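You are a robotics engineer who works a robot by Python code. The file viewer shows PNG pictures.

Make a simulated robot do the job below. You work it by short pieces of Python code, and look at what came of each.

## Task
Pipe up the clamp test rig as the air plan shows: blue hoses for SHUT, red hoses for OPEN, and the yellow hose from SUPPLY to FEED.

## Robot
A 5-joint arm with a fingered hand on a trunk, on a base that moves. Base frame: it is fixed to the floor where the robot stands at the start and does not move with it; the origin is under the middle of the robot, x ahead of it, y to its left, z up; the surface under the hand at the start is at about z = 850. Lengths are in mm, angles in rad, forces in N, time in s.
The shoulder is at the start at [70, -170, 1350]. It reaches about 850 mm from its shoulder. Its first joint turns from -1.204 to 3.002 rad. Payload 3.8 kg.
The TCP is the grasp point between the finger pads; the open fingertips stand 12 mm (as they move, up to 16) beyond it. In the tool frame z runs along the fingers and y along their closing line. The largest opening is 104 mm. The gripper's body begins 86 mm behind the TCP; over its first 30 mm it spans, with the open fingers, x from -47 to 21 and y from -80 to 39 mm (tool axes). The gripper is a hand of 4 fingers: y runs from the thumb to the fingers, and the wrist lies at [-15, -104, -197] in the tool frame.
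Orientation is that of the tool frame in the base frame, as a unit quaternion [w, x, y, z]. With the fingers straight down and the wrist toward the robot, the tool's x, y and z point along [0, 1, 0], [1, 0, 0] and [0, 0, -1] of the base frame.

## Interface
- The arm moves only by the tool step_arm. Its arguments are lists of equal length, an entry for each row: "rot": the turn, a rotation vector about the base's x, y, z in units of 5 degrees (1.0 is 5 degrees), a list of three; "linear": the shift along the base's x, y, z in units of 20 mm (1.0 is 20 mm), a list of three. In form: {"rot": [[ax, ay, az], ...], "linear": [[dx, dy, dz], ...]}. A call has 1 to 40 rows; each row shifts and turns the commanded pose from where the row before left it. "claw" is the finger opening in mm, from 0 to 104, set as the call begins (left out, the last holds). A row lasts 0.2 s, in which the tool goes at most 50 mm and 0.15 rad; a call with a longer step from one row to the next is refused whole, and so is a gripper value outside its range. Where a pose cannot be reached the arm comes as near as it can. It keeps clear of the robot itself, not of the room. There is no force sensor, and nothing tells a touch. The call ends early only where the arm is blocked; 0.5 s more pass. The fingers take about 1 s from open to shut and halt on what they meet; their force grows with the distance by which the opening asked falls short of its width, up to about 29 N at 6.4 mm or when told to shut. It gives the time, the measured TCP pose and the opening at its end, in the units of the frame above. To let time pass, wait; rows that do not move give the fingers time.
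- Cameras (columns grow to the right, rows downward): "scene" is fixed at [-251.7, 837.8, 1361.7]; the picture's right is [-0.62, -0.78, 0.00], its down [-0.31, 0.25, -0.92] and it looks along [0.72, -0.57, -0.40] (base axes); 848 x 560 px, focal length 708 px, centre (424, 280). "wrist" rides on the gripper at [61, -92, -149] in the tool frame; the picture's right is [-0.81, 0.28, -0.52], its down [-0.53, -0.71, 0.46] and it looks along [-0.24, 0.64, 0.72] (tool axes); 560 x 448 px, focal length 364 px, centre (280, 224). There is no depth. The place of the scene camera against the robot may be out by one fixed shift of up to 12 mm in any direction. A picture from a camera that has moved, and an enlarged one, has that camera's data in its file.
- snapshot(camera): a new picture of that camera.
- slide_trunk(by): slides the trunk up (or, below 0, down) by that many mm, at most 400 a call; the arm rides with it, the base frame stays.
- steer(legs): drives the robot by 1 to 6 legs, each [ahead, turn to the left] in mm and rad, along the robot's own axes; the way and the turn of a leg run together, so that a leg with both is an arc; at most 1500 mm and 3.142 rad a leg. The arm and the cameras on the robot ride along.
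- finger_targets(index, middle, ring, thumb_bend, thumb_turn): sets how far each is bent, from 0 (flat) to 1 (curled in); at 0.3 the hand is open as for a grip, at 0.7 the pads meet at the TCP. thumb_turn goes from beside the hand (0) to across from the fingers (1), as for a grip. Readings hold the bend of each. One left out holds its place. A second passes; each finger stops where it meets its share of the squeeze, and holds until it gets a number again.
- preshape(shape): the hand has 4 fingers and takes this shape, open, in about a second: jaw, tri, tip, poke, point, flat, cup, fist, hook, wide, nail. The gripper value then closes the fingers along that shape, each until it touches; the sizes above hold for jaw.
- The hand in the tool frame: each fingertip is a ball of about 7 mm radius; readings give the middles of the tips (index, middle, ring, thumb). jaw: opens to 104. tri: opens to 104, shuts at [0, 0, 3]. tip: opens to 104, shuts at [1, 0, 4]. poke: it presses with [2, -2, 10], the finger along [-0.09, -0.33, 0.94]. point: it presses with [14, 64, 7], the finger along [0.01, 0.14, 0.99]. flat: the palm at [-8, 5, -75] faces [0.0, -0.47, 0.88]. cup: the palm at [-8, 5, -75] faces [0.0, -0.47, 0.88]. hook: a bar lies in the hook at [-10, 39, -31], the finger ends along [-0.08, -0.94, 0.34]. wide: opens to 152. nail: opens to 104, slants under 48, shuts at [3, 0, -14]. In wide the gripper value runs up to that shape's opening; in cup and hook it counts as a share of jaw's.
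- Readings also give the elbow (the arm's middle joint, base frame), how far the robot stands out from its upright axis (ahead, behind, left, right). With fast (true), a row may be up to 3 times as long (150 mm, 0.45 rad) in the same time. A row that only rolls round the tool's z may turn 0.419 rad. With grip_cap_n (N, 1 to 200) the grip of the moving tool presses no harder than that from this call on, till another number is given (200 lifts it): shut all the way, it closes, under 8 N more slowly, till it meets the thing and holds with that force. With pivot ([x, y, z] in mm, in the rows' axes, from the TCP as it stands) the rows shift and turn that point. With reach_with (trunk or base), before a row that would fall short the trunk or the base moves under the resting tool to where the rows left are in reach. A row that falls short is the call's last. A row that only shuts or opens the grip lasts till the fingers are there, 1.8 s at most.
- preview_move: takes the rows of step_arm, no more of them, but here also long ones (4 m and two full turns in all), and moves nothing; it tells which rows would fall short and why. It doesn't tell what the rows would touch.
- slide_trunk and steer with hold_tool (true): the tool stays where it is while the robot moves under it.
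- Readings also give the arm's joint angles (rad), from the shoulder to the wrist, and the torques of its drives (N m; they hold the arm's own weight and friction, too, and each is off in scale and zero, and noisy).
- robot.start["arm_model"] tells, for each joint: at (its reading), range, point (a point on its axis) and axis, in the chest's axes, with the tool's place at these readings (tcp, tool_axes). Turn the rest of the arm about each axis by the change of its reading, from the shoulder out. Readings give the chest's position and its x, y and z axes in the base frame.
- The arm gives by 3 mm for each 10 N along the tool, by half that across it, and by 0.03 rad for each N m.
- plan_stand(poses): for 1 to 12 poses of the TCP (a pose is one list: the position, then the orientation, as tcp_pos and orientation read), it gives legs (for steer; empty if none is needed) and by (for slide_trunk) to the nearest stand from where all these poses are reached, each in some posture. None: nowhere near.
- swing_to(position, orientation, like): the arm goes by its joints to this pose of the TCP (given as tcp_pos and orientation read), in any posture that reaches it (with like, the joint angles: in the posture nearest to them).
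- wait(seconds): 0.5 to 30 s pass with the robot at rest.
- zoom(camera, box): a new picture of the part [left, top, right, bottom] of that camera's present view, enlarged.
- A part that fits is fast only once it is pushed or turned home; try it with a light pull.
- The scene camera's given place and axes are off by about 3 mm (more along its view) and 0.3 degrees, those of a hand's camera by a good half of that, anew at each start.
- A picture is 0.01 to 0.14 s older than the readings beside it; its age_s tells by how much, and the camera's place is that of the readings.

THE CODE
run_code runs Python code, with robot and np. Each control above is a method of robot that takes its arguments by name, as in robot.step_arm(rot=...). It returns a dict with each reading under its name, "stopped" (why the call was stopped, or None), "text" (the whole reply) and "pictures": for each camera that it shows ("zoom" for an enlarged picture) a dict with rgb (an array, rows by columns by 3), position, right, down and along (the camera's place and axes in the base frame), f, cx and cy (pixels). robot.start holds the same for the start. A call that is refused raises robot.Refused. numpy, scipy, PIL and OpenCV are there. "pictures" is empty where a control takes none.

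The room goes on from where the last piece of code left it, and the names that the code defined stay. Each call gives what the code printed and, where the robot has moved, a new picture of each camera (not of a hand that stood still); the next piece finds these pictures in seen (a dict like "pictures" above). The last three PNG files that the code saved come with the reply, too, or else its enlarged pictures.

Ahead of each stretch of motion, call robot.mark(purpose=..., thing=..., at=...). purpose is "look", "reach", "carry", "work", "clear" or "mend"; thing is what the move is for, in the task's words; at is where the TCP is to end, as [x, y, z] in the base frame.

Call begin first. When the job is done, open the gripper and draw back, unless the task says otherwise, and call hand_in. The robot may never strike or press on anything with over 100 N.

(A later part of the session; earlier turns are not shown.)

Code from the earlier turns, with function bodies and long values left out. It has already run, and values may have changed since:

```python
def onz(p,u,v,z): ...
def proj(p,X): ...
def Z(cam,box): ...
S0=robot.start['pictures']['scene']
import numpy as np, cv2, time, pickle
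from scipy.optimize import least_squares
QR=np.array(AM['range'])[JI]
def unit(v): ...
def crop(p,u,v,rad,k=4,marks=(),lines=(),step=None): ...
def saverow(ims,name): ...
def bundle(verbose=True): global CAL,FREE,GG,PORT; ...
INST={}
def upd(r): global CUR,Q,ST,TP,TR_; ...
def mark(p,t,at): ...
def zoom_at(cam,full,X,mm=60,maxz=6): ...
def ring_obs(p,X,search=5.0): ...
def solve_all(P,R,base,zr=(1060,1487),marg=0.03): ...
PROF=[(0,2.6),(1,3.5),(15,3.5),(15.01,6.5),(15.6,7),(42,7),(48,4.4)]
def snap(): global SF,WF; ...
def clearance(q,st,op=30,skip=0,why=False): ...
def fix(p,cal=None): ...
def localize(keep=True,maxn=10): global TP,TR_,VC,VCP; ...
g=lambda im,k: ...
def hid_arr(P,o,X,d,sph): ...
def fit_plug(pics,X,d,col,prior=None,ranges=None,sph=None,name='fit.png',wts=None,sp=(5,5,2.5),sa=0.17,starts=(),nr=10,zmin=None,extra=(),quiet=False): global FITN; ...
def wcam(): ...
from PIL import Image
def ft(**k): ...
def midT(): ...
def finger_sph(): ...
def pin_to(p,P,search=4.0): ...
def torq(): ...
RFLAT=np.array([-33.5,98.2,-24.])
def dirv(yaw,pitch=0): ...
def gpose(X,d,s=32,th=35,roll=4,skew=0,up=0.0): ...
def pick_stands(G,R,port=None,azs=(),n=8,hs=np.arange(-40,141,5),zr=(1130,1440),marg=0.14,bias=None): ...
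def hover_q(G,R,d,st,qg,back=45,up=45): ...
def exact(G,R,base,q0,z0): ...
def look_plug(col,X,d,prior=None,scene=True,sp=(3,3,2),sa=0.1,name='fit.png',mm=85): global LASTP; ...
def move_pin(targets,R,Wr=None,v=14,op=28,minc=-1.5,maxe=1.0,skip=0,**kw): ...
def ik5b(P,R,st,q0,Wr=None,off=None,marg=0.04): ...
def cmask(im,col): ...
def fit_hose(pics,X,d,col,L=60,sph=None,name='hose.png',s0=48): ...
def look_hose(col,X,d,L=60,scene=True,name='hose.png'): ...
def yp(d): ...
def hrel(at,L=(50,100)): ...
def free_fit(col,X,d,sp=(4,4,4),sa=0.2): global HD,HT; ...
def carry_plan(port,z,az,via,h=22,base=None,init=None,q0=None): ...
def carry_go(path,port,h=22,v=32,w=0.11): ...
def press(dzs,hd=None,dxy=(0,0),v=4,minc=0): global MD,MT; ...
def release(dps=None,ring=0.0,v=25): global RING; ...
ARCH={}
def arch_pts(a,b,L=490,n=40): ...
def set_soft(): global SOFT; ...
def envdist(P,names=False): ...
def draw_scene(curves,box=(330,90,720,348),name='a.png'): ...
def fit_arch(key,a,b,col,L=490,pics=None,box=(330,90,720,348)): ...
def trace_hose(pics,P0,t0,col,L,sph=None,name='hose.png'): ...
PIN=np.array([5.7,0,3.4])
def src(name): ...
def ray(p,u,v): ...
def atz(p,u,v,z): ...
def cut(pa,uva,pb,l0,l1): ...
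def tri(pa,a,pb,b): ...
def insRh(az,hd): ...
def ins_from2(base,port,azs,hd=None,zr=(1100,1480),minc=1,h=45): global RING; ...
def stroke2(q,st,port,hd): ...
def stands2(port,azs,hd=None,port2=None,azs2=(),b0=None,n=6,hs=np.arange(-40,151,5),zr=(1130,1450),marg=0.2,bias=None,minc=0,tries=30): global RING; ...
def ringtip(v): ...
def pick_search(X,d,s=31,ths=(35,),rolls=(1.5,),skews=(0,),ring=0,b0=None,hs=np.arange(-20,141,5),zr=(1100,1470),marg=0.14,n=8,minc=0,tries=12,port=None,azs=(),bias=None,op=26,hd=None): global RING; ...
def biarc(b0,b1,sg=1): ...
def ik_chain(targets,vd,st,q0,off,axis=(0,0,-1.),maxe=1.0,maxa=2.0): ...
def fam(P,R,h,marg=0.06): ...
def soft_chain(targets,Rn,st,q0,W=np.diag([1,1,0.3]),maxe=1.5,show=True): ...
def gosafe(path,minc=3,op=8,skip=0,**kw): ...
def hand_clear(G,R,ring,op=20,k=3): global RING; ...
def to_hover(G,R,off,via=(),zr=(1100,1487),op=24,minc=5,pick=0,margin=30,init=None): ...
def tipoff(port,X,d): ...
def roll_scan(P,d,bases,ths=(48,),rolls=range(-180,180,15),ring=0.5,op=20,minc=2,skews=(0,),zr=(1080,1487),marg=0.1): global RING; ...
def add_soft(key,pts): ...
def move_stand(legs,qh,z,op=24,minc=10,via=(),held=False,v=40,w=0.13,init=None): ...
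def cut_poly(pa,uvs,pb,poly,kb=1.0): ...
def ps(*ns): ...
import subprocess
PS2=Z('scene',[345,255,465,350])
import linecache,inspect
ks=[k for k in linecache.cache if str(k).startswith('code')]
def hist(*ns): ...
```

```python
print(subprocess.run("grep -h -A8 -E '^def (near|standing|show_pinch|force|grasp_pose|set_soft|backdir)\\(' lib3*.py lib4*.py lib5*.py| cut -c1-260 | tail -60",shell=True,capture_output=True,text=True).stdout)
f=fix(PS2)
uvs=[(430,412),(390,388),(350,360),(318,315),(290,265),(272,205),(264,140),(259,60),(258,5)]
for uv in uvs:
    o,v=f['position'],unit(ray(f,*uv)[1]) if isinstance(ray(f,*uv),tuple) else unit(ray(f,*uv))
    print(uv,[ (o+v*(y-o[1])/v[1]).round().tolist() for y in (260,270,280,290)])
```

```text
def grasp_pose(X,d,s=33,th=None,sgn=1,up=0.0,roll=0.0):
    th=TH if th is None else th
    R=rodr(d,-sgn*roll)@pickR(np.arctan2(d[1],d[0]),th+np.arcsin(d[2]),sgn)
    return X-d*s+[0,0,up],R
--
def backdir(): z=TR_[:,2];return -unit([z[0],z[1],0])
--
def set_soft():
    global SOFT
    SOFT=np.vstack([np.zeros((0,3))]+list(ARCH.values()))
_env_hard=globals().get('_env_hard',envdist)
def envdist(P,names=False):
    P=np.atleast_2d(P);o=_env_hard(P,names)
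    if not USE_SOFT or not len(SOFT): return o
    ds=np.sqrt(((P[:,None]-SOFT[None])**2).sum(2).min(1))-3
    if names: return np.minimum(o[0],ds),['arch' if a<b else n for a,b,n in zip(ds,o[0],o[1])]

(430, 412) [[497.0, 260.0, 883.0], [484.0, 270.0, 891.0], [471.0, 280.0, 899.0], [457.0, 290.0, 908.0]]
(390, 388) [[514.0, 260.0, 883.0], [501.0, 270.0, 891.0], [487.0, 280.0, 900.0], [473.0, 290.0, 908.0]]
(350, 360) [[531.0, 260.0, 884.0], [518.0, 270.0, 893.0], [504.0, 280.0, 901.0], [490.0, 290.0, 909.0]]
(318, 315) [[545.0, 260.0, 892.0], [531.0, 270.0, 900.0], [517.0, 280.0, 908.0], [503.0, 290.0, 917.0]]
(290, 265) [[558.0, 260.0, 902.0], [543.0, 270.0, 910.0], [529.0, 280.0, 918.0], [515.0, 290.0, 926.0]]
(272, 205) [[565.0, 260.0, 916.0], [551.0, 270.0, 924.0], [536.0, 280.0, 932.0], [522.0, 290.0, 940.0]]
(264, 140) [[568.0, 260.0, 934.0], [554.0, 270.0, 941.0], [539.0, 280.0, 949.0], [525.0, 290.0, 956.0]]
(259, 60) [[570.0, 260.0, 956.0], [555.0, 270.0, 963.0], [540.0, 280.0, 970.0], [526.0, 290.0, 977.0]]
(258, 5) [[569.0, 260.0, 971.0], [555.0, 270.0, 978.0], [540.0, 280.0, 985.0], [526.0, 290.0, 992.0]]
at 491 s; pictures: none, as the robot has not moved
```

```python
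keepR=ARCH.pop('r');set_soft()
for P,d in (((523,271,897),(-0.72,-0.3,-0.62)),((533,276,914),(-0.4,-0.25,-0.88))):
    d=unit(d);print(P,yp(d))
    o=roll_scan(P,d,[ST,(-141,427,0.52),(-185,398,0.52),(-62,376,0.9)],ths=(38,),rolls=range(-180,180,15),ring=0.5,op=16,minc=0,skews=(0,12))
    for b,th,ro,sk,z,q,c in o:
        if np.allclose(b,ST[:3]): R=gpose(np.array(P,float),d,0,th,ro,sk)[1];print('   ',ro,sk,round(z),q.round(2),'z',yp(R[:,2]),'y',yp(R[:,1]))
ARCH['r']=keepR;set_soft()
for b in (ST,(-141,427,0.52),(-185,398,0.52)):
    print(np.round(b[:3],2),[(a,round(z),round(o[0][0]),o[0][1],o[0][2]) for a,z,q,o in ins_from2(np.array(b[:3],float),'V4O',range(-120,-60,5),minc=-20)])
```

```text
(523, 271, 897) (-157, -38)
[-62.0, 375.9, 0.61] [(38, -75, 12, 1311, 0.21, 10, 'rtip')]
[-141.0, 427.0, 0.52] [(38, -75, 12, 1294, 0.36, 10, 'rtip')]
[-185.0, 398.0, 0.52] [(38, -60, 0, 1418, 0.22, 9, 'tip_')]
[-62.0, 376.0, 0.9] [(38, -90, 0, 1393, 0.27, 4, 'rtip'), (38, -90, 12, 1382, 0.32, 3, 'rtip')]
    -75 12 1311 [ 0.19  0.49  1.77 -1.79 -0.56] z (-88, -39) y (41, -38)
(533, 276, 914) (-148, -62)
[-62.0, 375.9, 0.61] [(38, -75, 0, 1330, 0.48, 18, 'tip_'), (38, -75, 12, 1326, 0.51, 13, 'tip_'), (38, -60, 12, 1290, 0.13, 7, 'tip_'), (38, -45, 0, 1313, 0.11, 8, 'tip_'), (38, -30, 0, 1310, 0.21, 4, 'tip_'), (38, -15, 0, 1301, 0.25, 2, 'tip_')]
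[-141.0, 427.0, 0.52] [(38, -75, 0, 1393, 0.85, 18, 'tip_'), (38, -75, 12, 1421, 0.89, 13, 'tip_'), (38, -60, 12, 1264, 0.15, 7, 'tip_'), (38, -45, 12, 1238, 0.33, 2, 'tip_'), (38, -30, 0, 1238, 0.27, 4, 'tip_'), (38, -15, 0, 1188, 0.35, 2, 'tip_')]
[-185.0, 398.0, 0.52] [(38, -75, 0, 1318, 0.68, 18, 'tip_'), (38, -75, 12, 1385, 0.85, 13, 'tip_'), (38, -45, 12, 1183, 0.35, 2, 'tip_'), (38, -30, 0, 1166, 0.29, 4, 'tip_')]
[-62.0, 376.0, 0.9] [(38, -90, 0, 1369, 0.44, 14, 'rtip'), (38, -90, 12, 1325, 0.46, 15, 'rtip'), (38, -75, 0, 1462, 0.81, 18, 'tip_'), (38, -75, 12, 1381, 0.55, 13, 'tip_'), (38, -45, 0, 1397, 0.12, 8, 'tip_'), (38, -45, 12, 1439, 0.37, 2, 'tip_'), (38, -15, 0, 1405, 0.16, 2, 'tip_')]
    -75 0 1330 [ 0.01  0.54  1.92 -1.52 -0.56] z (-66, -40) y (49, -27)
    -75 12 1326 [-0.11  0.62  2.01 -1.34 -0.32] z (-58, -43) y (47, -15)
    -60 12 1290 [-1.03  2.13  2.09 -0.8   1.3 ] z (-43, -50) y (62, -13)
    -45 0 1313 [-1.04  2.12  1.96 -0.45  1.05] z (-38, -54) y (81, -20)
    -30 0 1310 [-0.94  1.94  1.86 -0.1   0.75] z (-20, -60) y (95, -14)
    -15 0 1301 [-0.9   1.88  1.71  0.29  0.57] z (4, -64) y (109, -7)
[-62.   375.9    0.61] [(-110, 1290, 4, 'fa', 'arch'), (-105, 1321, 12, 'fa', 'arch'), (-100, 1344, 10, 'fa', 'arch'), (-95, 1363, 11, 'fa', 'arch')]
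[-141.    427.      0.52] [(-95, 1201, 15, 'fa', 'arch'), (-90, 1291, 12, 'tip_', 'plugV4S'), (-85, 1339, 8, 'cam', 'arch'), (-80, 1378, -2, 'cam', 'arch'), (-75, 1416, -6, 'cam', 'arch'), (-70, 1459, -5, 'cam', 'arch')]
[-185.    398.      0.52] [(-85, 1138, 12, 'tip_', 'plugV4S'), (-85, 1184, 11, 'tip_', 'plugV4S'), (-80, 1301, 1, 'cam', 'arch'), (-75, 1363, -6, 'cam', 'arch'), (-70, 1419, -5, 'cam', 'arch')]
at 491 s; pictures: none, as the robot has not moved
```

```python
A=ARCH['r'];add_soft('r',list(A[:29])+[(520,292,1050),(526,290,992),(528,288,955),(533,280,925),(525,274,900),(505,262,884)])
P0=np.array([528,274,905.]);d0=unit([-0.56,-0.28,-0.77])
G,R=gpose(P0,d0,0,38,-75,10);print(yp(R[:,2]),yp(R[:,1]))
RING=ringtip(0.5)
mark('reach','red hose loose end',G+[-8,70,42])
qg=to_hover(G,R,np.array([-8,70,42.]),via=[(535,390,1120)],op=20,minc=5)
snap()
pw=zoom_at('wrist',wcam(),P0,150);p2=zoom_at('scene',S0,P0,150)
Image.fromarray(g(pw['rgb'],0.8)).save('a.png');Image.fromarray(g(p2['rgb'],0.8)).save('b.png')
```

```text
(-75, -42) (43, -28)
trunk 1320 grasp [ 0.06  0.53  1.9  -1.61 -0.48] hover [ 0.22  0.4   1.96 -1.8  -0.57] 0.0 [-5.4 -3.  -2.2] [('mtip', 'arch', -4.3), ('mdip', 'arch', -3.8), ('ttip', 'V1', 6.1)]
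path: min clear (44.9, 'rtip', 'arch') at 0.0 self 112 z 1115.0 1132.0 len 75.0
trunk way 19
t 496.4 stopped None tcp [524.2, 343.8, 1116.5] op 24.1 st [-62.1, 375.7, 0.615, 1482.7] q [0.22, 0.4, 1.96, -1.79, -0.57] model-meas [-0.4, 1.5, -0.7] 0.17
   joints allow a turn about the tool's z of : [0.0, 0.0]
   rows 22 end err [-1.1, 0.8, -0.4] [0.19, -0.23, 0.12]
t 498.9 stopped None tcp [525.0, 343.8, 953.9] op 24.1 st [-60.8, 374.4, 0.615, 1320.6] q [0.22, 0.4, 1.96, -1.79, -0.56] model-meas [0.5, -0.5, -0.5] 0.11
at 499 s; pictures: scene, wrist, a.png, b.png
```

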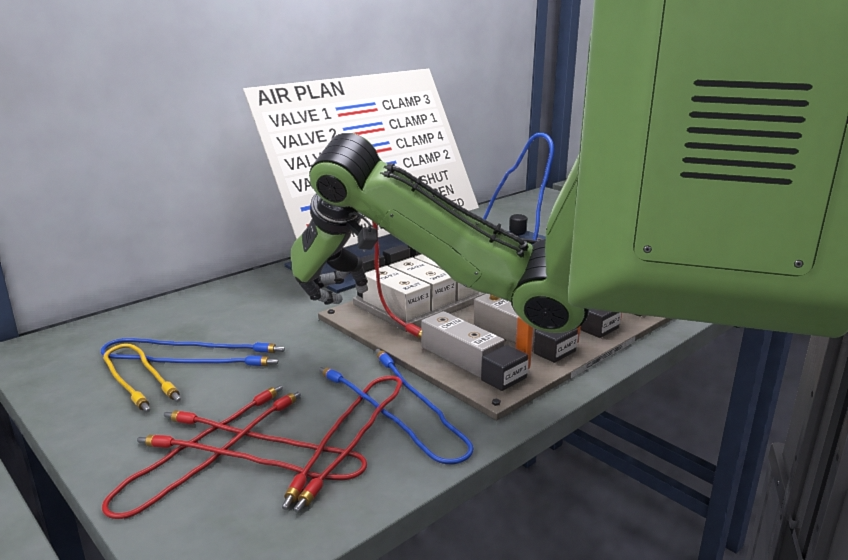

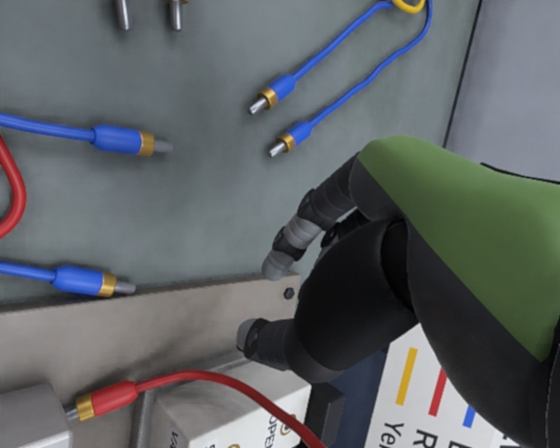

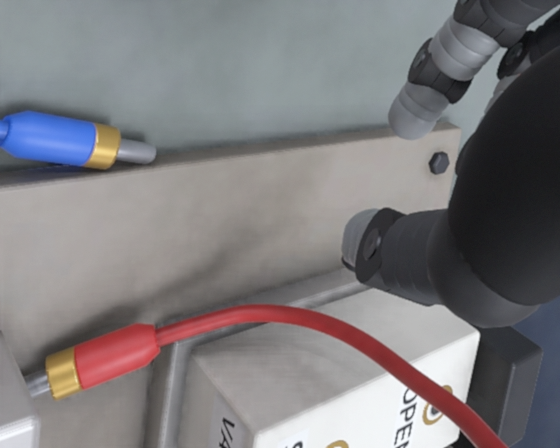

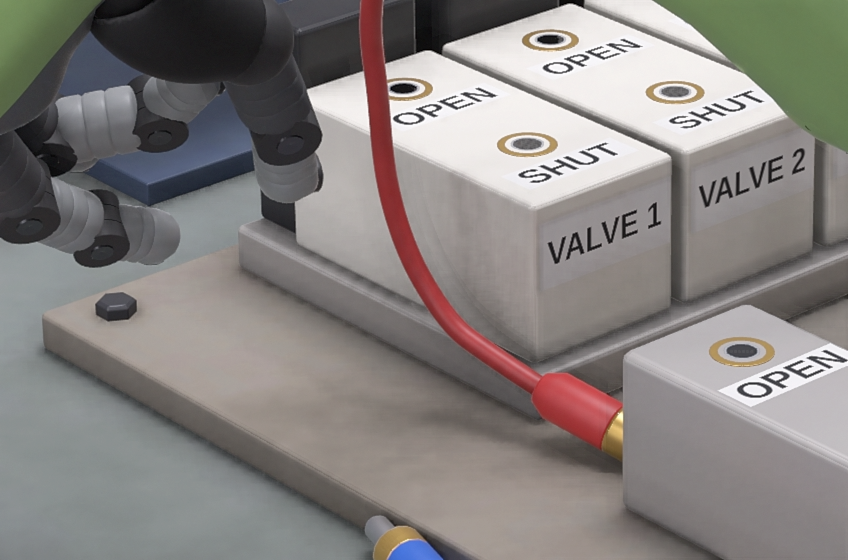

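```python
X,d=look_plug('red',np.array([457,240,866.]),dirv(-158,-15),None) if False else (None,None)
print(src('look_plug')[1])
pw2=Z('wrist',[60,230,332,448])
X,d=fit_plug([pw,p2],np.array([457,242,868.]),dirv(-158,-15),'red',None,sph=finger_sph(),sp=(5,5,5))
hz=fit_hose([pw,p2],X,d,'red',110,finger_sph())
for s in range(48,158,10): P,t=hz(s);print(s,P.round(1),yp(t))
```

```text
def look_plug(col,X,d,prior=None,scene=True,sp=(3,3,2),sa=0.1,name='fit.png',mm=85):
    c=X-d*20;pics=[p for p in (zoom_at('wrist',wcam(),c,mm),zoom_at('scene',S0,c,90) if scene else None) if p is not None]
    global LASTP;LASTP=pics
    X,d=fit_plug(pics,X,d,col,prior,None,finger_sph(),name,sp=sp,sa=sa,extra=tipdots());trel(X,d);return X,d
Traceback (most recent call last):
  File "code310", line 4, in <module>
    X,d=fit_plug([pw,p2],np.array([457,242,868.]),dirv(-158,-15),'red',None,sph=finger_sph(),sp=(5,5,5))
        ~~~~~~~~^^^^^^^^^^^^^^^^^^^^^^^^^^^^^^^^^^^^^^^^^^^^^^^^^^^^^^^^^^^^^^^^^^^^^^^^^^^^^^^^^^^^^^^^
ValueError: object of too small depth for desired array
at 499 s; pictures: 1095_zoom.png
```

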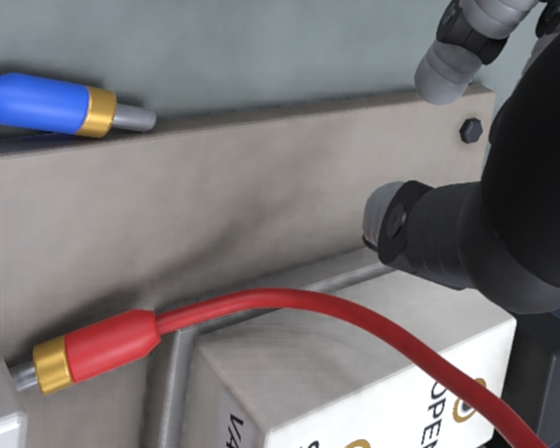

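```python
print(subprocess.run("grep -n -E '(^|;)PS=|(^|;)PS,' lib*.py | cut -c1-300",shell=True,capture_output=True,text=True).stdout)
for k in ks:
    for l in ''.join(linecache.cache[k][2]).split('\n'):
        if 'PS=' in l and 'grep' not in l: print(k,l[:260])
```

```text
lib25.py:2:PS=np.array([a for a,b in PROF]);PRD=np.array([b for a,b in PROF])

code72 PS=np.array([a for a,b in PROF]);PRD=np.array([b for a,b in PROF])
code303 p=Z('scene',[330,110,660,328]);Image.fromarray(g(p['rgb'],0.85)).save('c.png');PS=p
at 499 s; pictures: none, as the robot has not moved
```

```python
PS=np.array([a for a,b in PROF]);print(PROF)
X,d=fit_plug([pw,p2],np.array([457,242,868.]),dirv(-158,-15),'red',None,sph=finger_sph(),sp=(5,5,5))
hz=fit_hose([pw,p2],X,d,'red',110,finger_sph())
for s in range(48,158,10): P,t=hz(s);print(s,P.round(1),yp(t))
```

```text
[(0, 2.6), (1, 3.5), (15, 3.5), (15.01, 6.5), (15.6, 7), (42, 7), (48, 4.4)]
fit n [39, 11] err 0.14 tip [463.3, 238.6, 860.8] yaw -144.1 pitch -30.5
hose obs [54, 54]
48 [496.9 262.8 885.1] (-149, -23)
58 [504.7 267.5 889.1] (-152, -24)
68 [512.9 271.2 893.4] (-160, -28)
78 [521.2 273.5 898.5] (-170, -34)
88 [529.2 274.3 904.4] (-178, -39)
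98 [536.6 274.1 911.1] (175, -45)
108 [543.1 273.1 918.6] (168, -53)
118 [548.4 271.6 927. ] (160, -60)
128 [552.5 269.8 935.9] (155, -66)
138 [556.  268.3 945.2] (156, -69)
148 [559.1 266.9 954.6] (158, -71)
at 499 s; pictures: fit.png, hose.png
```

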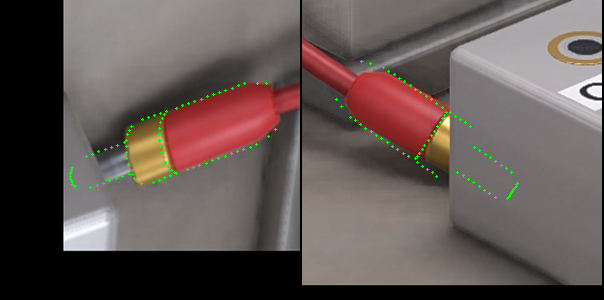

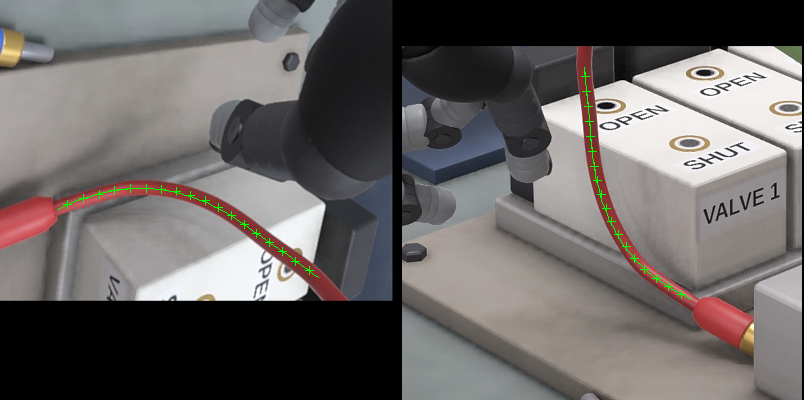

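```python
pwf=Z('wrist',[0,230,272,448]);pwg=Z('wrist',[170,340,305,448])
for n in ('V1O','V1S','C1O'):
    print(n,pin_to(pwg,PORT[n],6)[1],pin_to(p2,PORT[n],6)[1])
code='''
def chord_pose(hz,s,th,roll,skew,L=36):
    P=hz(s)[0];d=unit(P-hz(s+L)[0]);return gpose(P,d,0,th,roll,skew)
def hose_scan(hz,ss,bases,ths=(36,),rolls=range(-180,180,15),skews=(10,),ring=0.52,op=14,minc=0,marg=0.1,zr=(1080,1487)):
    global RING
    keep=RING;RING=ringtip(ring) if ring>0 else RFLAT;out=[]
    for b in bases:
      b=np.array(b[:3],float)
      for s in ss:
        o=[]
        for th in ths:
          for ro in rolls:
            for sk in skews:
              G,R=chord_pose(hz,s,th,ro,sk)
              for q,z in solve_all(G-R@PIN,R,b,zr,marg):
                c=clearance(q,np.r_[b,z],op,2,True)
                if c[0]>minc and c[4]>15: o.append((th,ro,sk,round(z),round(float(np.minimum(q-QR[:,0],QR[:,1]-q).min()),2),round(c[0]),c[1],c[2]));out.append((b,s,th,ro,sk,z,q,c))
        print(b.round(2).tolist(),s,o)
    RING=keep;return out
'''
open('lib61.py','w').write(code);exec(code)
keepR=ARCH.pop('r');set_soft()
o=hose_scan(hz,(60,70,80,90,100,110),[ST],rolls=range(-110,10,10),minc=-4)
```

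```text
V1O [ 0.84 -1.58  1.13] [-0.15 -0.11 -0.11]
V1S None [-0.06  0.   -0.12]
C1O None [-0.01  0.01 -0.05]
[-60.8, 374.4, 0.61] 60 [(36, -70, 10, 1359, 0.26, 4, 'rtip', 'V1'), (36, -20, 10, 1298, 0.1, 0, 'tip_', 'V1'), (36, -10, 10, 1274, 0.18, -3, 'mtip', 'V1')]
[-60.8, 374.4, 0.61] 70 [(36, -20, 10, 1303, 0.15, -3, 'tip_', 'V1')]
[-60.8, 374.4, 0.61] 80 [(36, -60, 10, 1414, 0.54, 1, 'rtip', 'V1'), (36, -20, 10, 1303, 0.19, -4, 'tip_', 'V1')]
[-60.8, 374.4, 0.61] 90 [(36, -60, 10, 1292, 0.19, -4, 'rtip', 'V1'), (36, -50, 10, 1443, 0.77, 0, 'rtip', 'V1')]
[-60.8, 374.4, 0.61] 100 [(36, -50, 10, 1315, 0.38, -3, 'rtip', 'V1'), (36, -40, 10, 1426, 0.84, 1, 'rtip', 'V1'), (36, -20, 10, 1286, 0.24, 3, 'tip_', 'V1'), (36, -10, 10, 1291, 0.39, -2, 'tip_', 'V1')]
[-60.8, 374.4, 0.61] 110 [(36, -40, 10, 1327, 0.55, 7, 'rtip', 'V1'), (36, -30, 10, 1412, 0.75, 9, 'rtip', 'V1'), (36, -20, 10, 1277, 0.23, 8, 'tip_', 'V1'), (36, -10, 10, 1281, 0.44, 3, 'tip_', 'V1')]
at 499 s; pictures: 1096_zoom.png, 1097_zoom.png
```

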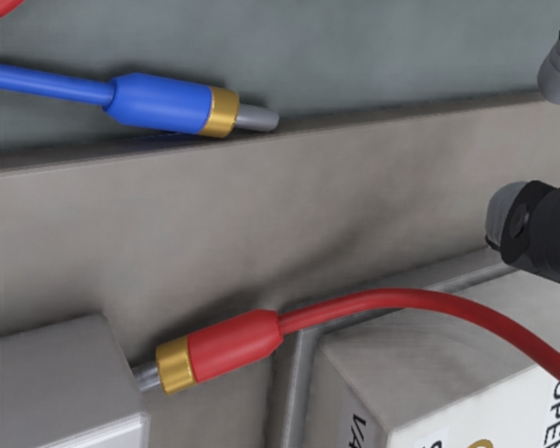

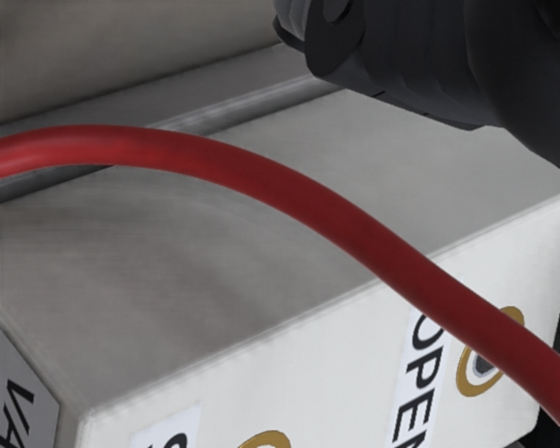

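```python
def hose_rel(hz,ss=(50,60,70,80,90,100)):
    T=np.array(CUR['fingertips']);m=(T[0]+T[3])/2
    print('   hose in tool frame, from the tips middle',{s:(TR_.T@(hz(s)[0]-TP)-m).round(1).tolist() for s in ss})
def hose_fit(col,X,d,L=60,pin=None,scene=True,sp=(3,3,3)):
    c=X-d*55;pics=[p for p in (zoom_at('wrist',wcam(),c,125),zoom_at('scene',S0,c,125) if scene else None) if p is not None]
    X,d=fit_plug(pics,X,d,col,None,None,finger_sph(),None,sp=sp)
    hz=fit_hose(pics,X,d,col,L,finger_sph(),None);ims=[]
    C=np.array([hz(s)[0] for s in range(48,48+L,4)]);T=np.array(CUR['fingertips'])@TR_.T+TP;an=np.linspace(0,2*np.pi,30)
    for p in pics:
        f=dict(fix(p));f['rgb']=g(f['rgb'],0.75);uv=proj(f,c);k=f['f']/((c-f['position'])@f['along']);rad=60*k
        cs=[[tuple(a) for a in proj(f,t+7*(np.cos(an)[:,None]*f['right']+np.sin(an)[:,None]*f['down']))] for t in T[[0,2,3]]]
        ims.append(crop(f,uv[0],uv[1],rad,290/rad,[tuple(a) for a in proj(f,np.array([X,X-d*15,X-d*48]))],[[tuple(a) for a in proj(f,C)]]+cs))
    saverow(ims,'fit.png');hose_rel(hz);return X,d,hz
G,R=chord_pose(hz,60,36,-70,10);print(yp(R[:,2]),yp(R[:,1]))
RING=ringtip(0.52)
mark('reach','red hose loose end',G)
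qg=to_hover(G,R,-R[:,2]*32,op=20,minc=5)
ft(index=0.63,thumb_bend=0.63,ring=0.52);upd(robot.wait(seconds=0.5))
X,d,hz=hose_fit('red',X,d)
```

```text
(-99, -39) (38, -42)
trunk 1359 grasp [ 0.2   0.44  1.58 -1.75 -0.49] hover [ 0.25  0.41  1.6  -1.81 -0.51] 0.0 [-1.8 -0.6 -0.1] [('rtip', 'V1', 3.6), ('itip', 'plate', 8.1), ('idip', 'plate', 8.4)]
path: min clear (27.8, 'rtip', 'V1') at 1.0 self 113 z 914.0 992.0 len 93.0
t 500.0 stopped None tcp [525.4, 343.8, 992.3] op 24.1 st [-61.7, 375.2, 0.615, 1355.4] q [0.22, 0.4, 1.96, -1.8, -0.57] model-meas [-1.0, 0.4, -1.7] 0.08
t 501.8 stopped None tcp [514.9, 293.4, 910.8] op 24.1 st [-61.8, 375.2, 0.615, 1355.4] q [0.26, 0.41, 1.6, -1.82, -0.51] model-meas [-1.2, 0.3, -0.3] 0.15
   joints allow a turn about the tool's z of : [0.0, 0.0]
   rows 7 end err [-0.6, 0.3, -1.3] [-0.09, -0.01, -0.08]
{'index': 0.63, 'thumb_bend': 0.63, 'ring': 0.52} t 502.7 fingers op 19.3 bend [0.63, 0.86, 0.52, 0.63, 0.99] [[5.8, 16.0, 3.9], [-8.8, -14.0, -29.6], [-27.5, 31.1, -0.2], [5.4, -17.3, 2.7]] 
fit n [41, 11] err 0.12 tip [465.2, 238.1, 859.7] yaw -139.7 pitch -33.4
hose obs [3, 12]
   hose in tool frame, from the tips middle {50: [4.7, -7.3, 35.5], 60: [0.1, -4.4, 27.0], 70: [-4.8, -2.2, 18.6], 80: [-10.1, -0.6, 10.3], 90: [-15.5, 0.6, 2.0], 100: [-21.1, 1.7, -6.3]}
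at 503 s; pictures: scene, wrist, fit.png
```

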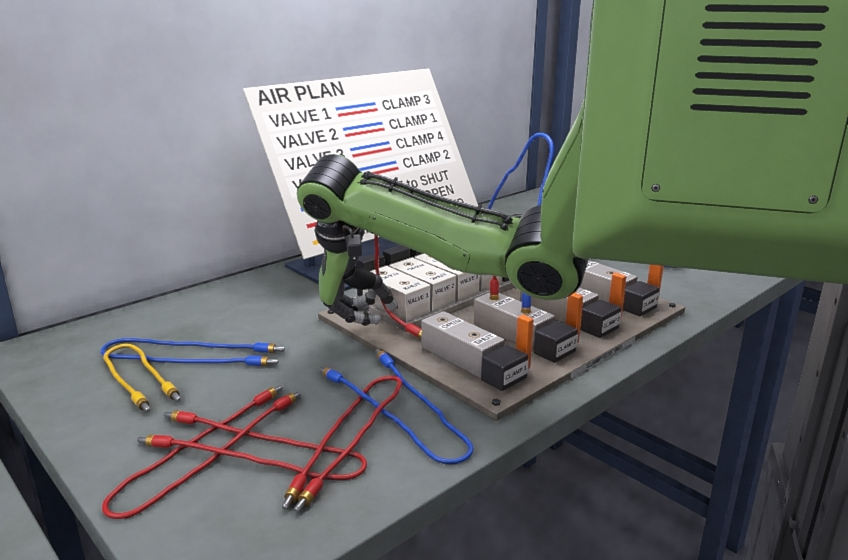

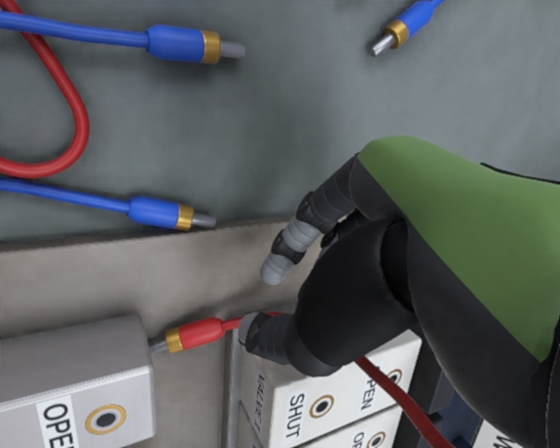

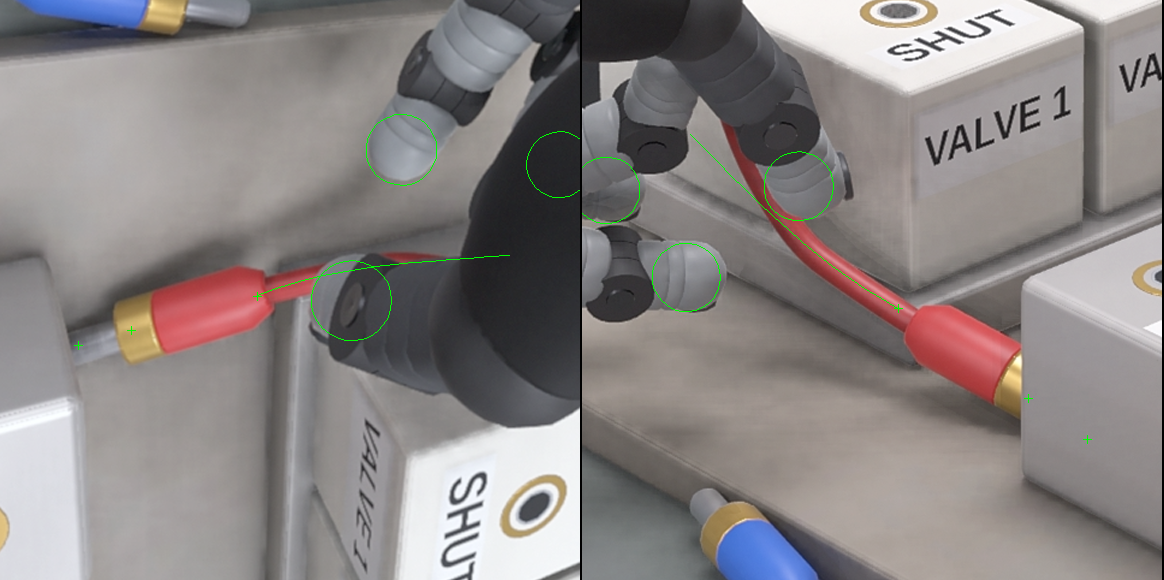

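```python
code='''
def wpin(names=None,search=5,quiet=False):
    """shift of the hand camera against the rig, from the ports that it sees"""
    global WSH
    obs=[];w=wcam()
    for n in (names or [k for k in PORT if k not in INST]):
        P=PORT[n];f=fix(w);v=P-f['position'];uv=proj(f,P)
        if v@f['along']<30 or np.linalg.norm(v)>420 or not(15<uv[0]<545 and 15<uv[1]<433) or -unit(v)[2]<0.25: continue
        if hid_arr(P[None],f['position'],P+[0,0,1e4],np.array([0,0,1.]),(finger_sph()[0],finger_sph()[1]+5))[0]: continue
        p=zoom_at('wrist',w,P,45);o=ring_obs(p,P,search)
        if o is None or o[4]>0.3 or abs(o[3]-7.4)>0.7: continue
        obs.append((n,fix(p),np.array(o[0])))
        if len(obs)>=4: break
    def res(x):
        r=[(proj(f,PORT[n]-x)-uv)*((PORT[n]-f['position'])@f['along'])/f['f']/0.25 for n,f,uv in obs]
        return np.r_[np.ravel(r),x/2.0]
    s=least_squares(res,np.zeros(3),loss='soft_l1');WSH=s.x
    if not quiet: print('wpin',[o[0] for o in obs],WSH.round(1),'res',(np.abs(s.fun[:-3]).max()*0.25).round(2) if obs else None)
    return WSH
def shifted(p,sh):
    f=dict(fix(p));f['position']=f['position']+sh;return f
'''
open('lib62.py','w').write(code);exec(code)
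sh=wpin(['V1S','C1O','V1O','V2S'])
c=np.array([500,265,888.]);pa=zoom_at('wrist',wcam(),c,90);pb=zoom_at('scene',S0,c,90)
Image.fromarray(g(pa['rgb'],0.8)).save('a.png');Image.fromarray(g(pb['rgb'],0.8)).save('b.png')
```

```text
wpin ['V1S', 'C1O'] [-1.  -2.   0.9] res 0.11
at 503 s; pictures: a.png, b.png
```

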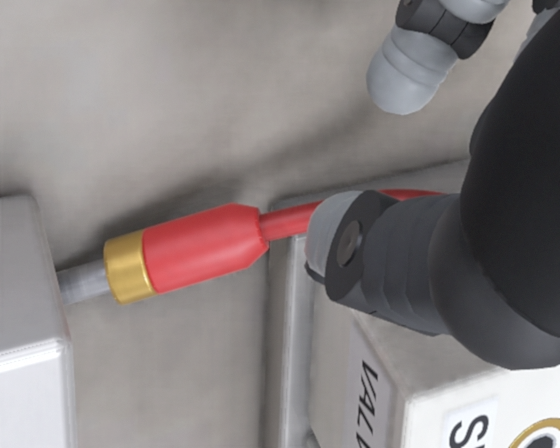

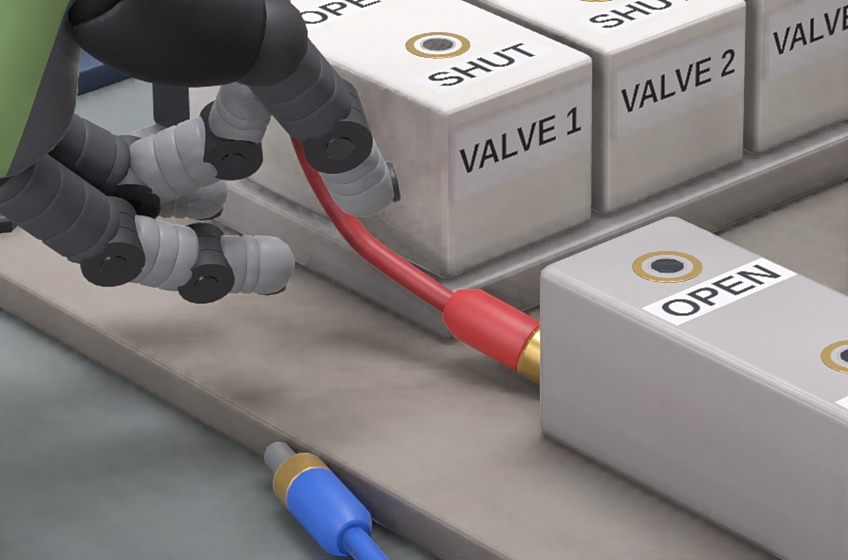

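```python
fa=shifted(pa,sh)
print(src('tri2')[1] if src('tri2') else '')
r48=tri(fa,(262,227),fix(pb),(455,305));print(r48)
r23=tri(fa,(153,261),fix(pb),(532,349));print(r23)
f1=shifted(pw,np.array([0.84,-1.58,1.13]));print(tri(f1,(155,337),fix(pb),(455,305)))
print(tri(f1,(155,337),fa,(262,227)))
```

```text
(array([500.75, 255.75, 877.27]), array([500.51, 255.03, 877.73]))
(array([479.5 , 247.08, 871.26]), array([479.47, 246.99, 871.32]))
(array([500.76, 255.78, 877.4 ]), array([500.45, 255.07, 877.77]))
(array([500.65, 255.93, 877.6 ]), array([500.63, 255.98, 877.56]))
at 503 s; pictures: none, as the robot has not moved
```

```python
A48=np.array([500.6,255.7,877.5]);d=unit(np.array([479.5,247.0,871.3])-A48);X=A48+d*48;print(X,yp(d))
hz=fit_hose([f1,fix(p2)],X,d,'red',120,None)
for s in range(48,168,10): P,t=hz(s);print(s,P.round(1),yp(t),envdist(P[None],True))
o=hose_scan(hz,(60,80,100,110,120,130),[ST],rolls=range(-110,30,10),minc=-3)
```

```text
[457.78 238.04 864.92] (-158, -15)
hose obs [59, 59]
48 [500.7 255.5 877.6] (-159, -18) (array([12.59]), ['V1'])
58 [509.5 259.  880.7] (-158, -21) (array([9.51]), ['V1'])
68 [517.8 262.6 884.9] (-155, -29) (array([12.4]), ['V1'])
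78 [525.2 266.2 890.5] (-153, -42) (array([15.46]), ['V1'])
88 [531.1 269.3 897.9] (-151, -54) (array([18.18]), ['V1'])
98 [535.5 271.9 906.5] (-148, -63) (array([20.51]), ['V1'])
108 [538.8 274.  915.7] (-151, -71) (array([22.3]), ['V1'])
118 [541.4 275.1 925.3] (-163, -76) (array([23.27]), ['V1'])
128 [543.4 275.4 935.1] (-179, -79) (array([25.77]), ['V1'])
138 [545.1 275.3 944.9] (171, -80) (array([30.97]), ['V1'])
148 [546.7 275.  954.8] (170, -81) (array([38.01]), ['V1'])
158 [548.2 274.8 964.7] (172, -82) (array([46.13]), ['V1'])
[-61.9, 375.2, 0.61] 60 [(36, -70, 10, 1406, 0.63, 6, 'rtip', 'V1')]
[-61.9, 375.2, 0.61] 80 [(36, -70, 10, 1333, 0.55, 5, 'tip_', 'V1')]
[-61.9, 375.2, 0.61] 100 [(36, -60, 10, 1265, 0.33, 4, 'tip_', 'V1'), (36, -50, 10, 1225, 0.26, -1, 'tip_', 'V1'), (36, -50, 10, 1331, 0.51, -1, 'tip_', 'V1')]
[-61.9, 375.2, 0.61] 110 [(36, -50, 10, 1242, 0.27, 8, 'tip_', 'V1'), (36, -50, 10, 1245, 0.11, 8, 'tip_', 'V1'), (36, -40, 10, 1261, 0.31, 3, 'tip_', 'V1'), (36, -30, 10, 1451, 0.82, -1, 'tip_', 'V1')]
[-61.9, 375.2, 0.61] 120 [(36, -40, 10, 1230, 0.22, 13, 'tip_', 'V1'), (36, -40, 10, 1239, 0.25, 13, 'tip_', 'V1'), (36, -10, 10, 1374, 0.65, 4, 'tip_', 'V1'), (36, 0, 10, 1355, 0.58, 3, 'tip_', 'V1')]
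[-61.9, 375.2, 0.61] 130 [(36, -40, 10, 1224, 0.21, 22, 'tip_', 'V1'), (36, -30, 10, 1244, 0.24, 18, 'tip_', 'V1'), (36, -10, 10, 1425, 0.74, 14, 'tip_', 'V1'), (36, 0, 10, 1376, 0.62, 13, 'tip_', 'V1'), (36, 10, 10, 1358, 0.57, 1, 'fa', 'arch')]
at 503 s; pictures: hose.png
```

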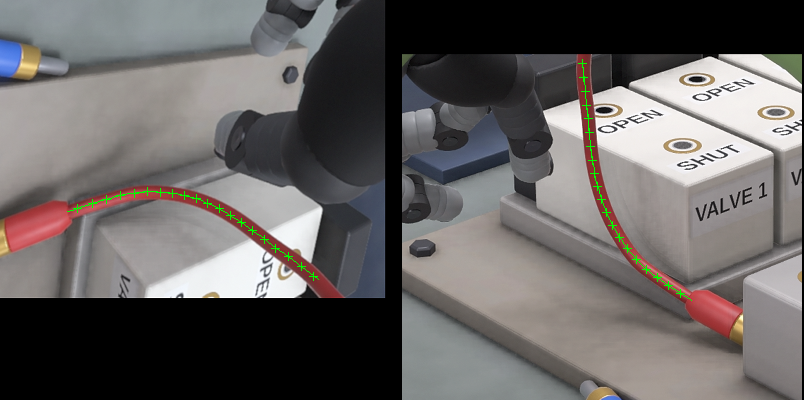

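```python
print(src('build_env')[1][:1500])
f=fix(p2)
for uv in ((535,397),(241,229),(241,268),(536,420)): print(uv,[onz(f,*uv,z).round(1).tolist() for z in (863,873)])
o=hose_scan(hz,(72,78,84),[ST],ths=(33,40),rolls=range(-90,-55,5),skews=(0,6),minc=0,ring=0.48,op=12)
```

```text
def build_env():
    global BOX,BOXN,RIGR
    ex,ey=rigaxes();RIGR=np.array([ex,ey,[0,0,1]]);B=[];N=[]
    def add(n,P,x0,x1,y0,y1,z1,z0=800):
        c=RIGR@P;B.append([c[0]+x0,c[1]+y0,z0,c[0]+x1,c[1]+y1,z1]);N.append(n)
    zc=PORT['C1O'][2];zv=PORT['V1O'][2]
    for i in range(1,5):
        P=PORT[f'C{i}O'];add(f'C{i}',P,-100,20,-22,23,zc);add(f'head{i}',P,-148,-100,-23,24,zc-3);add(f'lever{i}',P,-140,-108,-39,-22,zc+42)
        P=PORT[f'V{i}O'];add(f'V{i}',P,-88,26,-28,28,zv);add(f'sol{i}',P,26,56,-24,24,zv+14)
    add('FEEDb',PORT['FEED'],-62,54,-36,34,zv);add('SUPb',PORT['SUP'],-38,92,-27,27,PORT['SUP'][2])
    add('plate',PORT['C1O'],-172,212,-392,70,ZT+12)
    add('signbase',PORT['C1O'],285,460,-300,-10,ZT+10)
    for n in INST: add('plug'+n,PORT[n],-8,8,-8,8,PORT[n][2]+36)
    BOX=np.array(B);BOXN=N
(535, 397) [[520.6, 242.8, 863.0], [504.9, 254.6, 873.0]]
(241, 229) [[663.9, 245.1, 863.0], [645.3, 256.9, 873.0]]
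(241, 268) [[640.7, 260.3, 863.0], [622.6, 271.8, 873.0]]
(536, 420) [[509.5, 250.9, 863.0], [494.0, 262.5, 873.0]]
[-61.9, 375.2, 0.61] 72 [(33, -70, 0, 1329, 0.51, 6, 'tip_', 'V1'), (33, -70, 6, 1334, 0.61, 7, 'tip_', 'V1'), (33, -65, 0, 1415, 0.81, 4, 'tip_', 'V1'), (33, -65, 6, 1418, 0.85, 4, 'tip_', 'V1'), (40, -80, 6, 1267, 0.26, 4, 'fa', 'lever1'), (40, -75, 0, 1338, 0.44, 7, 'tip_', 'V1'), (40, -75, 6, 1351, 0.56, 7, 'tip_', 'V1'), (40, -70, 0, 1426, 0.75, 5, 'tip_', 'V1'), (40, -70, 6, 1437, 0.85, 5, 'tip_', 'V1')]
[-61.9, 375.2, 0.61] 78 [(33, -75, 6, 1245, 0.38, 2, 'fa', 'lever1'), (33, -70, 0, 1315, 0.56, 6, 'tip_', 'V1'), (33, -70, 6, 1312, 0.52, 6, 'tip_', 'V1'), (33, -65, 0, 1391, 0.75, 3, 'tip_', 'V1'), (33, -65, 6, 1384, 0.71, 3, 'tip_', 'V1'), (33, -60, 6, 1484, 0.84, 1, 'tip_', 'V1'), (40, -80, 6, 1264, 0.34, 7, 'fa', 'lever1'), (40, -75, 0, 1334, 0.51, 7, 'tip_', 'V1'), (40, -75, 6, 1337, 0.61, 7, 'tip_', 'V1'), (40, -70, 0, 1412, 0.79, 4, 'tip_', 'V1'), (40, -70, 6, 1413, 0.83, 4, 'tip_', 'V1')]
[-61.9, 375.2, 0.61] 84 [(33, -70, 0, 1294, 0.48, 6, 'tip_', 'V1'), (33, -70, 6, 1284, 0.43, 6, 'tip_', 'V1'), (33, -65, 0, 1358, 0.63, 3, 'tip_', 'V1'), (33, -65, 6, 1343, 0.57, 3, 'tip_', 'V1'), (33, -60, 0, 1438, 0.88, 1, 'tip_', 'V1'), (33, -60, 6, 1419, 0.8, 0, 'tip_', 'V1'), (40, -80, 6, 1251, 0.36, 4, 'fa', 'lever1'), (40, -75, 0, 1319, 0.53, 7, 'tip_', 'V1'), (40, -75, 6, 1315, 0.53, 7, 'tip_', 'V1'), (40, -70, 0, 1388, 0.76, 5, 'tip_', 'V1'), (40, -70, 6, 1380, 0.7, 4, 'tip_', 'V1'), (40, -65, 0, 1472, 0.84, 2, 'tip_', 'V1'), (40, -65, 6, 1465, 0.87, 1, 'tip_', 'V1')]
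at 503 s; pictures: none, as the robot has not moved
```

```python
code='''
def over(hz,c,mm=45,s0=48,s1=120,name='fit.png',sh=None,scene=True):
    """both views with the hose's centre line and the fingertips drawn in"""
    sh=np.zeros(3) if sh is None else sh;ims=[];C=np.array([hz(s)[0] for s in range(s0,s1,4)]) if hz else None;T=np.array(CUR['fingertips'])@TR_.T+TP+sh;an=np.linspace(0,2*np.pi,30);P=[]
    for cam in ('wrist','scene')[:1+scene]:
        p=zoom_at(cam,wcam() if cam=='wrist' else S0,c,mm*2.05)
        if p is None: continue
        f=shifted(p,sh if cam=='wrist' else np.zeros(3));P.append(dict(f));f['rgb']=g(f['rgb'],0.75);uv=proj(f,c);k=f['f']/((c-f['position'])@f['along']);rad=mm*k
        cs=[[tuple(a) for a in proj(f,t+7*(np.cos(an)[:,None]*f['right']+np.sin(an)[:,None]*f['down']))] for t in T[[0,2,3]]]
        ims.append(crop(f,uv[0],uv[1],rad,290/rad,[],([[tuple(a) for a in proj(f,C)]] if hz else [])+cs))
    saverow(ims,name);return P
'''
open('lib63.py','w').write(code);exec(code)
G,R=chord_pose(hz,74,38,-74,4);RING=ringtip(0.48)
move_pin([G-sh-R[:,2]*22,G-sh-R[:,2]*9,G-sh],R,v=12,op=19,minc=1)
sh=wpin(['V1S','C1O','V1O','V2S'])
hose_rel(lambda s:(hz(s)[0]-sh,),(60,70,74,80,90,100,110,120))
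PP=over(hz,G,sh=sh)
```

```text
end err 0.0 [-1.  -0.8 -0.4] [('ttip', 'V1', -0.9), ('tip_', 'V1', 7.7), ('itip', 'plate', 8.7)]
path: min clear (-0.9, 'ttip', 'V1') at 1.0 self 114 z 892.0 911.0 len 36.0
Traceback (most recent call last):
  File "code319", line 15, in <module>
    move_pin([G-sh-R[:,2]*22,G-sh-R[:,2]*9,G-sh],R,v=12,op=19,minc=1)
    ~~~~~~~~^^^^^^^^^^^^^^^^^^^^^^^^^^^^^^^^^^^^^^^^^^^^^^^^^^^^^^^^^
RuntimeError: bad plan, not moved
at 503 s; pictures: none, as the robot has not moved
```

```python
ft(index=0.645,thumb_bend=0.66,ring=0.48);upd(robot.wait(seconds=0.5));print(CUR['fingertips'])
move_pin([G-sh-R[:,2]*22,G-sh-R[:,2]*9,G-sh],R,v=12,op=13,minc=1)
sh=wpin(['V1S','C1O','V1O','V2S'])
hose_rel(lambda s:(hz(s)[0]-sh,),(60,70,74,80,90,100,110,120))
PP=over(hz,G,sh=sh)
```

```text
{'index': 0.645, 'thumb_bend': 0.66, 'ring': 0.48} t 504.1 fingers op 14.2 bend [0.64, 0.86, 0.48, 0.65, 0.99] [[6.2, 14.6, 4.0], [-8.8, -14.0, -29.6], [-27.4, 36.3, 0.2], [5.0, -13.4, 2.7]] 
[[6.2, 14.6, 4.0], [-8.8, -14.0, -29.6], [-27.4, 36.3, 0.2], [5.0, -13.4, 2.7]]
end err 0.0 [-1.  -0.8 -0.4] [('ttip', 'V1', 1.0), ('tip_', 'V1', 8.2), ('itip', 'plate', 10.0)]
path: min clear (1.0, 'ttip', 'V1') at 1.0 self 114 z 892.0 911.0 len 36.0
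Traceback (most recent call last):
  File "code320", line 2, in <module>
    move_pin([G-sh-R[:,2]*22,G-sh-R[:,2]*9,G-sh],R,v=12,op=13,minc=1)
    ~~~~~~~~^^^^^^^^^^^^^^^^^^^^^^^^^^^^^^^^^^^^^^^^^^^^^^^^^^^^^^^^^
RuntimeError: bad plan, not moved
at 505 s; pictures: scene, wrist
```

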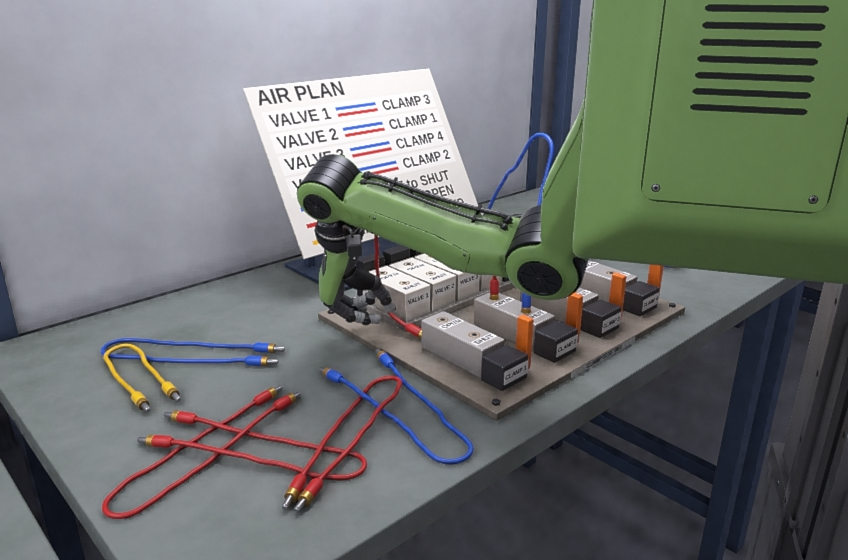

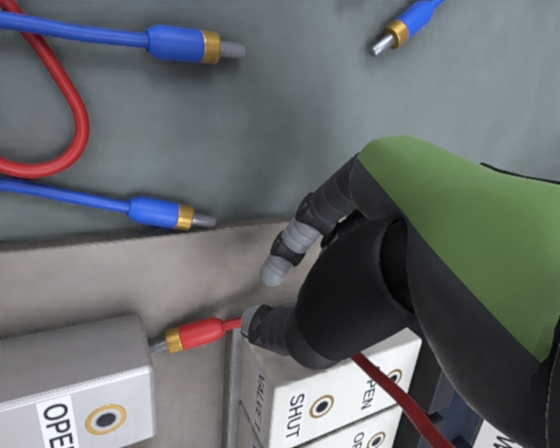

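```python
G,R=chord_pose(hz,78,38,-75,4)
move_pin([G-sh-R[:,2]*22,G-sh-R[:,2]*9,G-sh],R,v=12,op=14,minc=0.5)
sh=wpin(['V1S','C1O','V1O','V2S'])
hose_rel(lambda s:(hz(s)[0]-sh,),(60,70,78,90,100,110,120))
PP=over(hz,G,sh=sh)
```

```text
end err 0.0 [-1.8 -1.6 -0.9] [('ttip', 'V1', 1.7), ('tip_', 'V1', 7.7), ('itip', 'plate', 13.1)]
path: min clear (1.7, 'ttip', 'V1') at 1.0 self 114 z 895.0 912.0 len 36.0
t 506.5 stopped None tcp [529.8, 268.8, 895.7] op 14.1 st [-61.9, 375.0, 0.615, 1355.4] q [-0.05, 0.52, 1.83, -1.36, -0.46] model-meas [-0.8, 0.1, -0.6] 0.19
   joints allow a turn about the tool's z of : [0.0, 0.0]
   rows 8 end err [0.3, 0.1, 0.3] [-0.38, 0.43, 0.2]
wpin ['V1S', 'C1O'] [-1.2 -0.8  0.7] res 0.03
   hose in tool frame, from the tips middle {60: [13.8, -10.5, 7.6], 70: [6.2, -4.9, 4.5], 78: [-0.1, -1.4, 1.0], 90: [-9.5, 1.5, -5.8], 100: [-17.1, 2.1, -12.3], 110: [-24.4, 1.4, -19.0], 120: [-31.7, -0.6, -25.6]}
at 507 s; pictures: scene, wrist, fit.png
```

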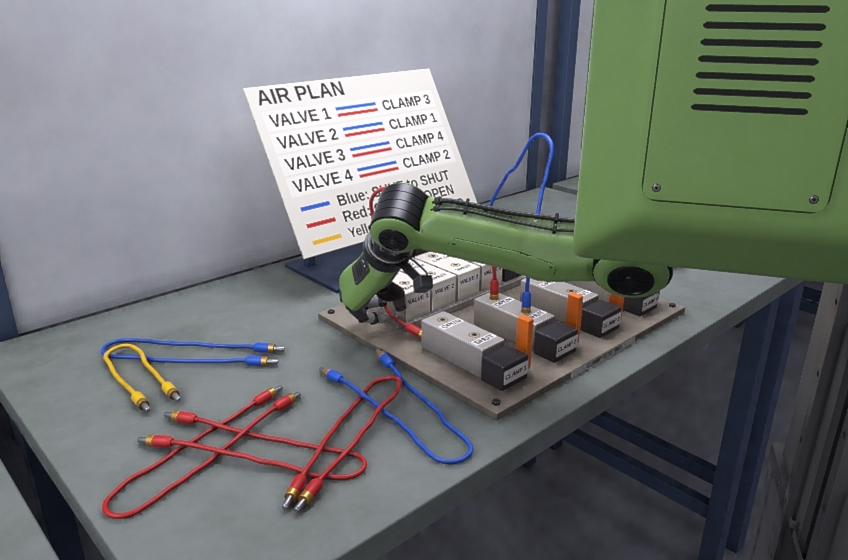

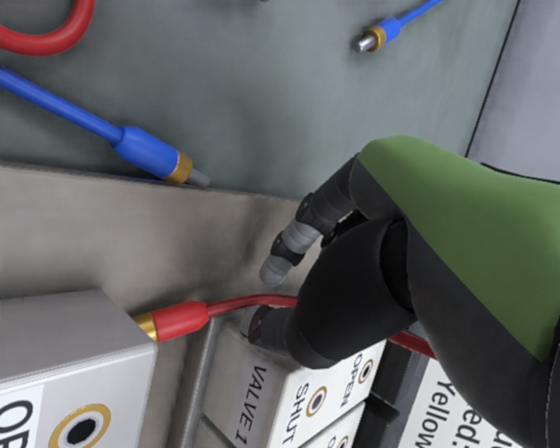

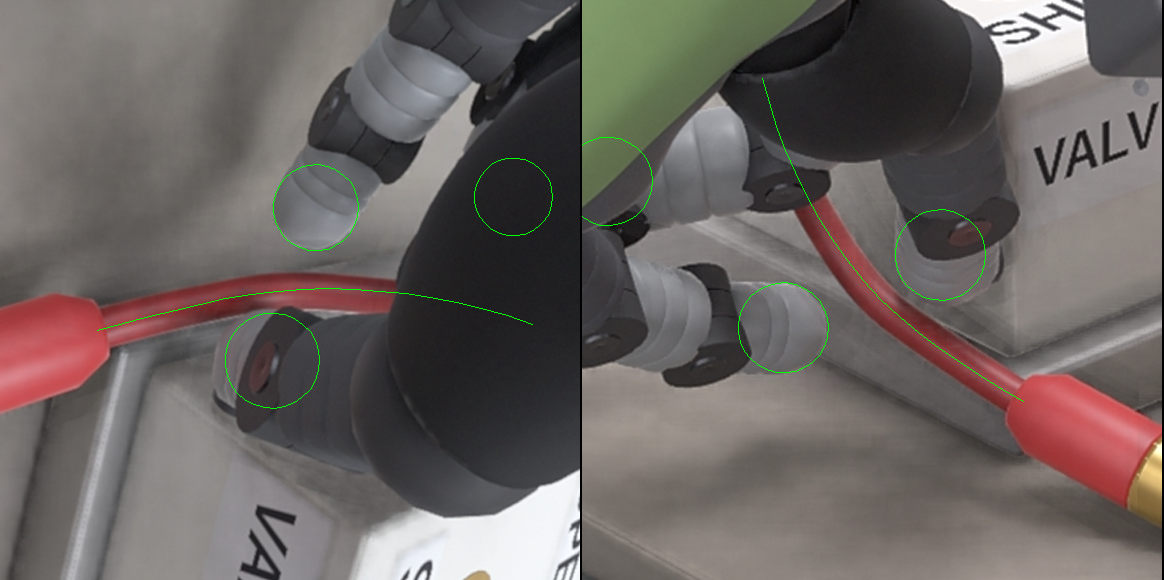

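```python
hz=fit_hose(PP+[f1,fix(p2)],X,d,'red',90,None,name='hose.png')
hose_rel(lambda s:(hz(s)[0]-sh,),(60,70,78,90,100,110,120))
def dperp(hz,sh,ss=np.arange(50,130,0.5)):
    m=TP+sh+TR_@midT();C=np.array([hz(s)[0] for s in ss]);i=np.linalg.norm(C-m,axis=1).argmin();v=TR_.T@(C[i]-m);t=TR_.T@hz(ss[i])[1]
    n=unit(np.cross(t,[0,1,0]));n*=np.sign(n[2]);print('   s',ss[i],'y',v[1].round(1),'beyond',(v@n).round(1),'theta',round(np.degrees(np.arctan2(t[2],t[0]))),'side',round(np.degrees(np.arcsin(t[1]))))
    return TR_@(n*(v@n)+np.array([0,v[1],0]))
dv=dperp(hz,sh)
```

```text
hose obs [22, 22, 44, 44]
   hose in tool frame, from the tips middle {60: [13.8, -10.5, 7.7], 70: [6.1, -4.6, 5.1], 78: [-0.4, -0.8, 2.4], 90: [-10.5, 2.4, -3.1], 100: [-18.7, 3.3, -8.7], 110: [-26.7, 2.8, -14.6], 120: [-34.7, 1.1, -20.4]}
   s 79.0 y -0.4 beyond 2.3 theta 25 side -23
at 507 s; pictures: hose.png
```

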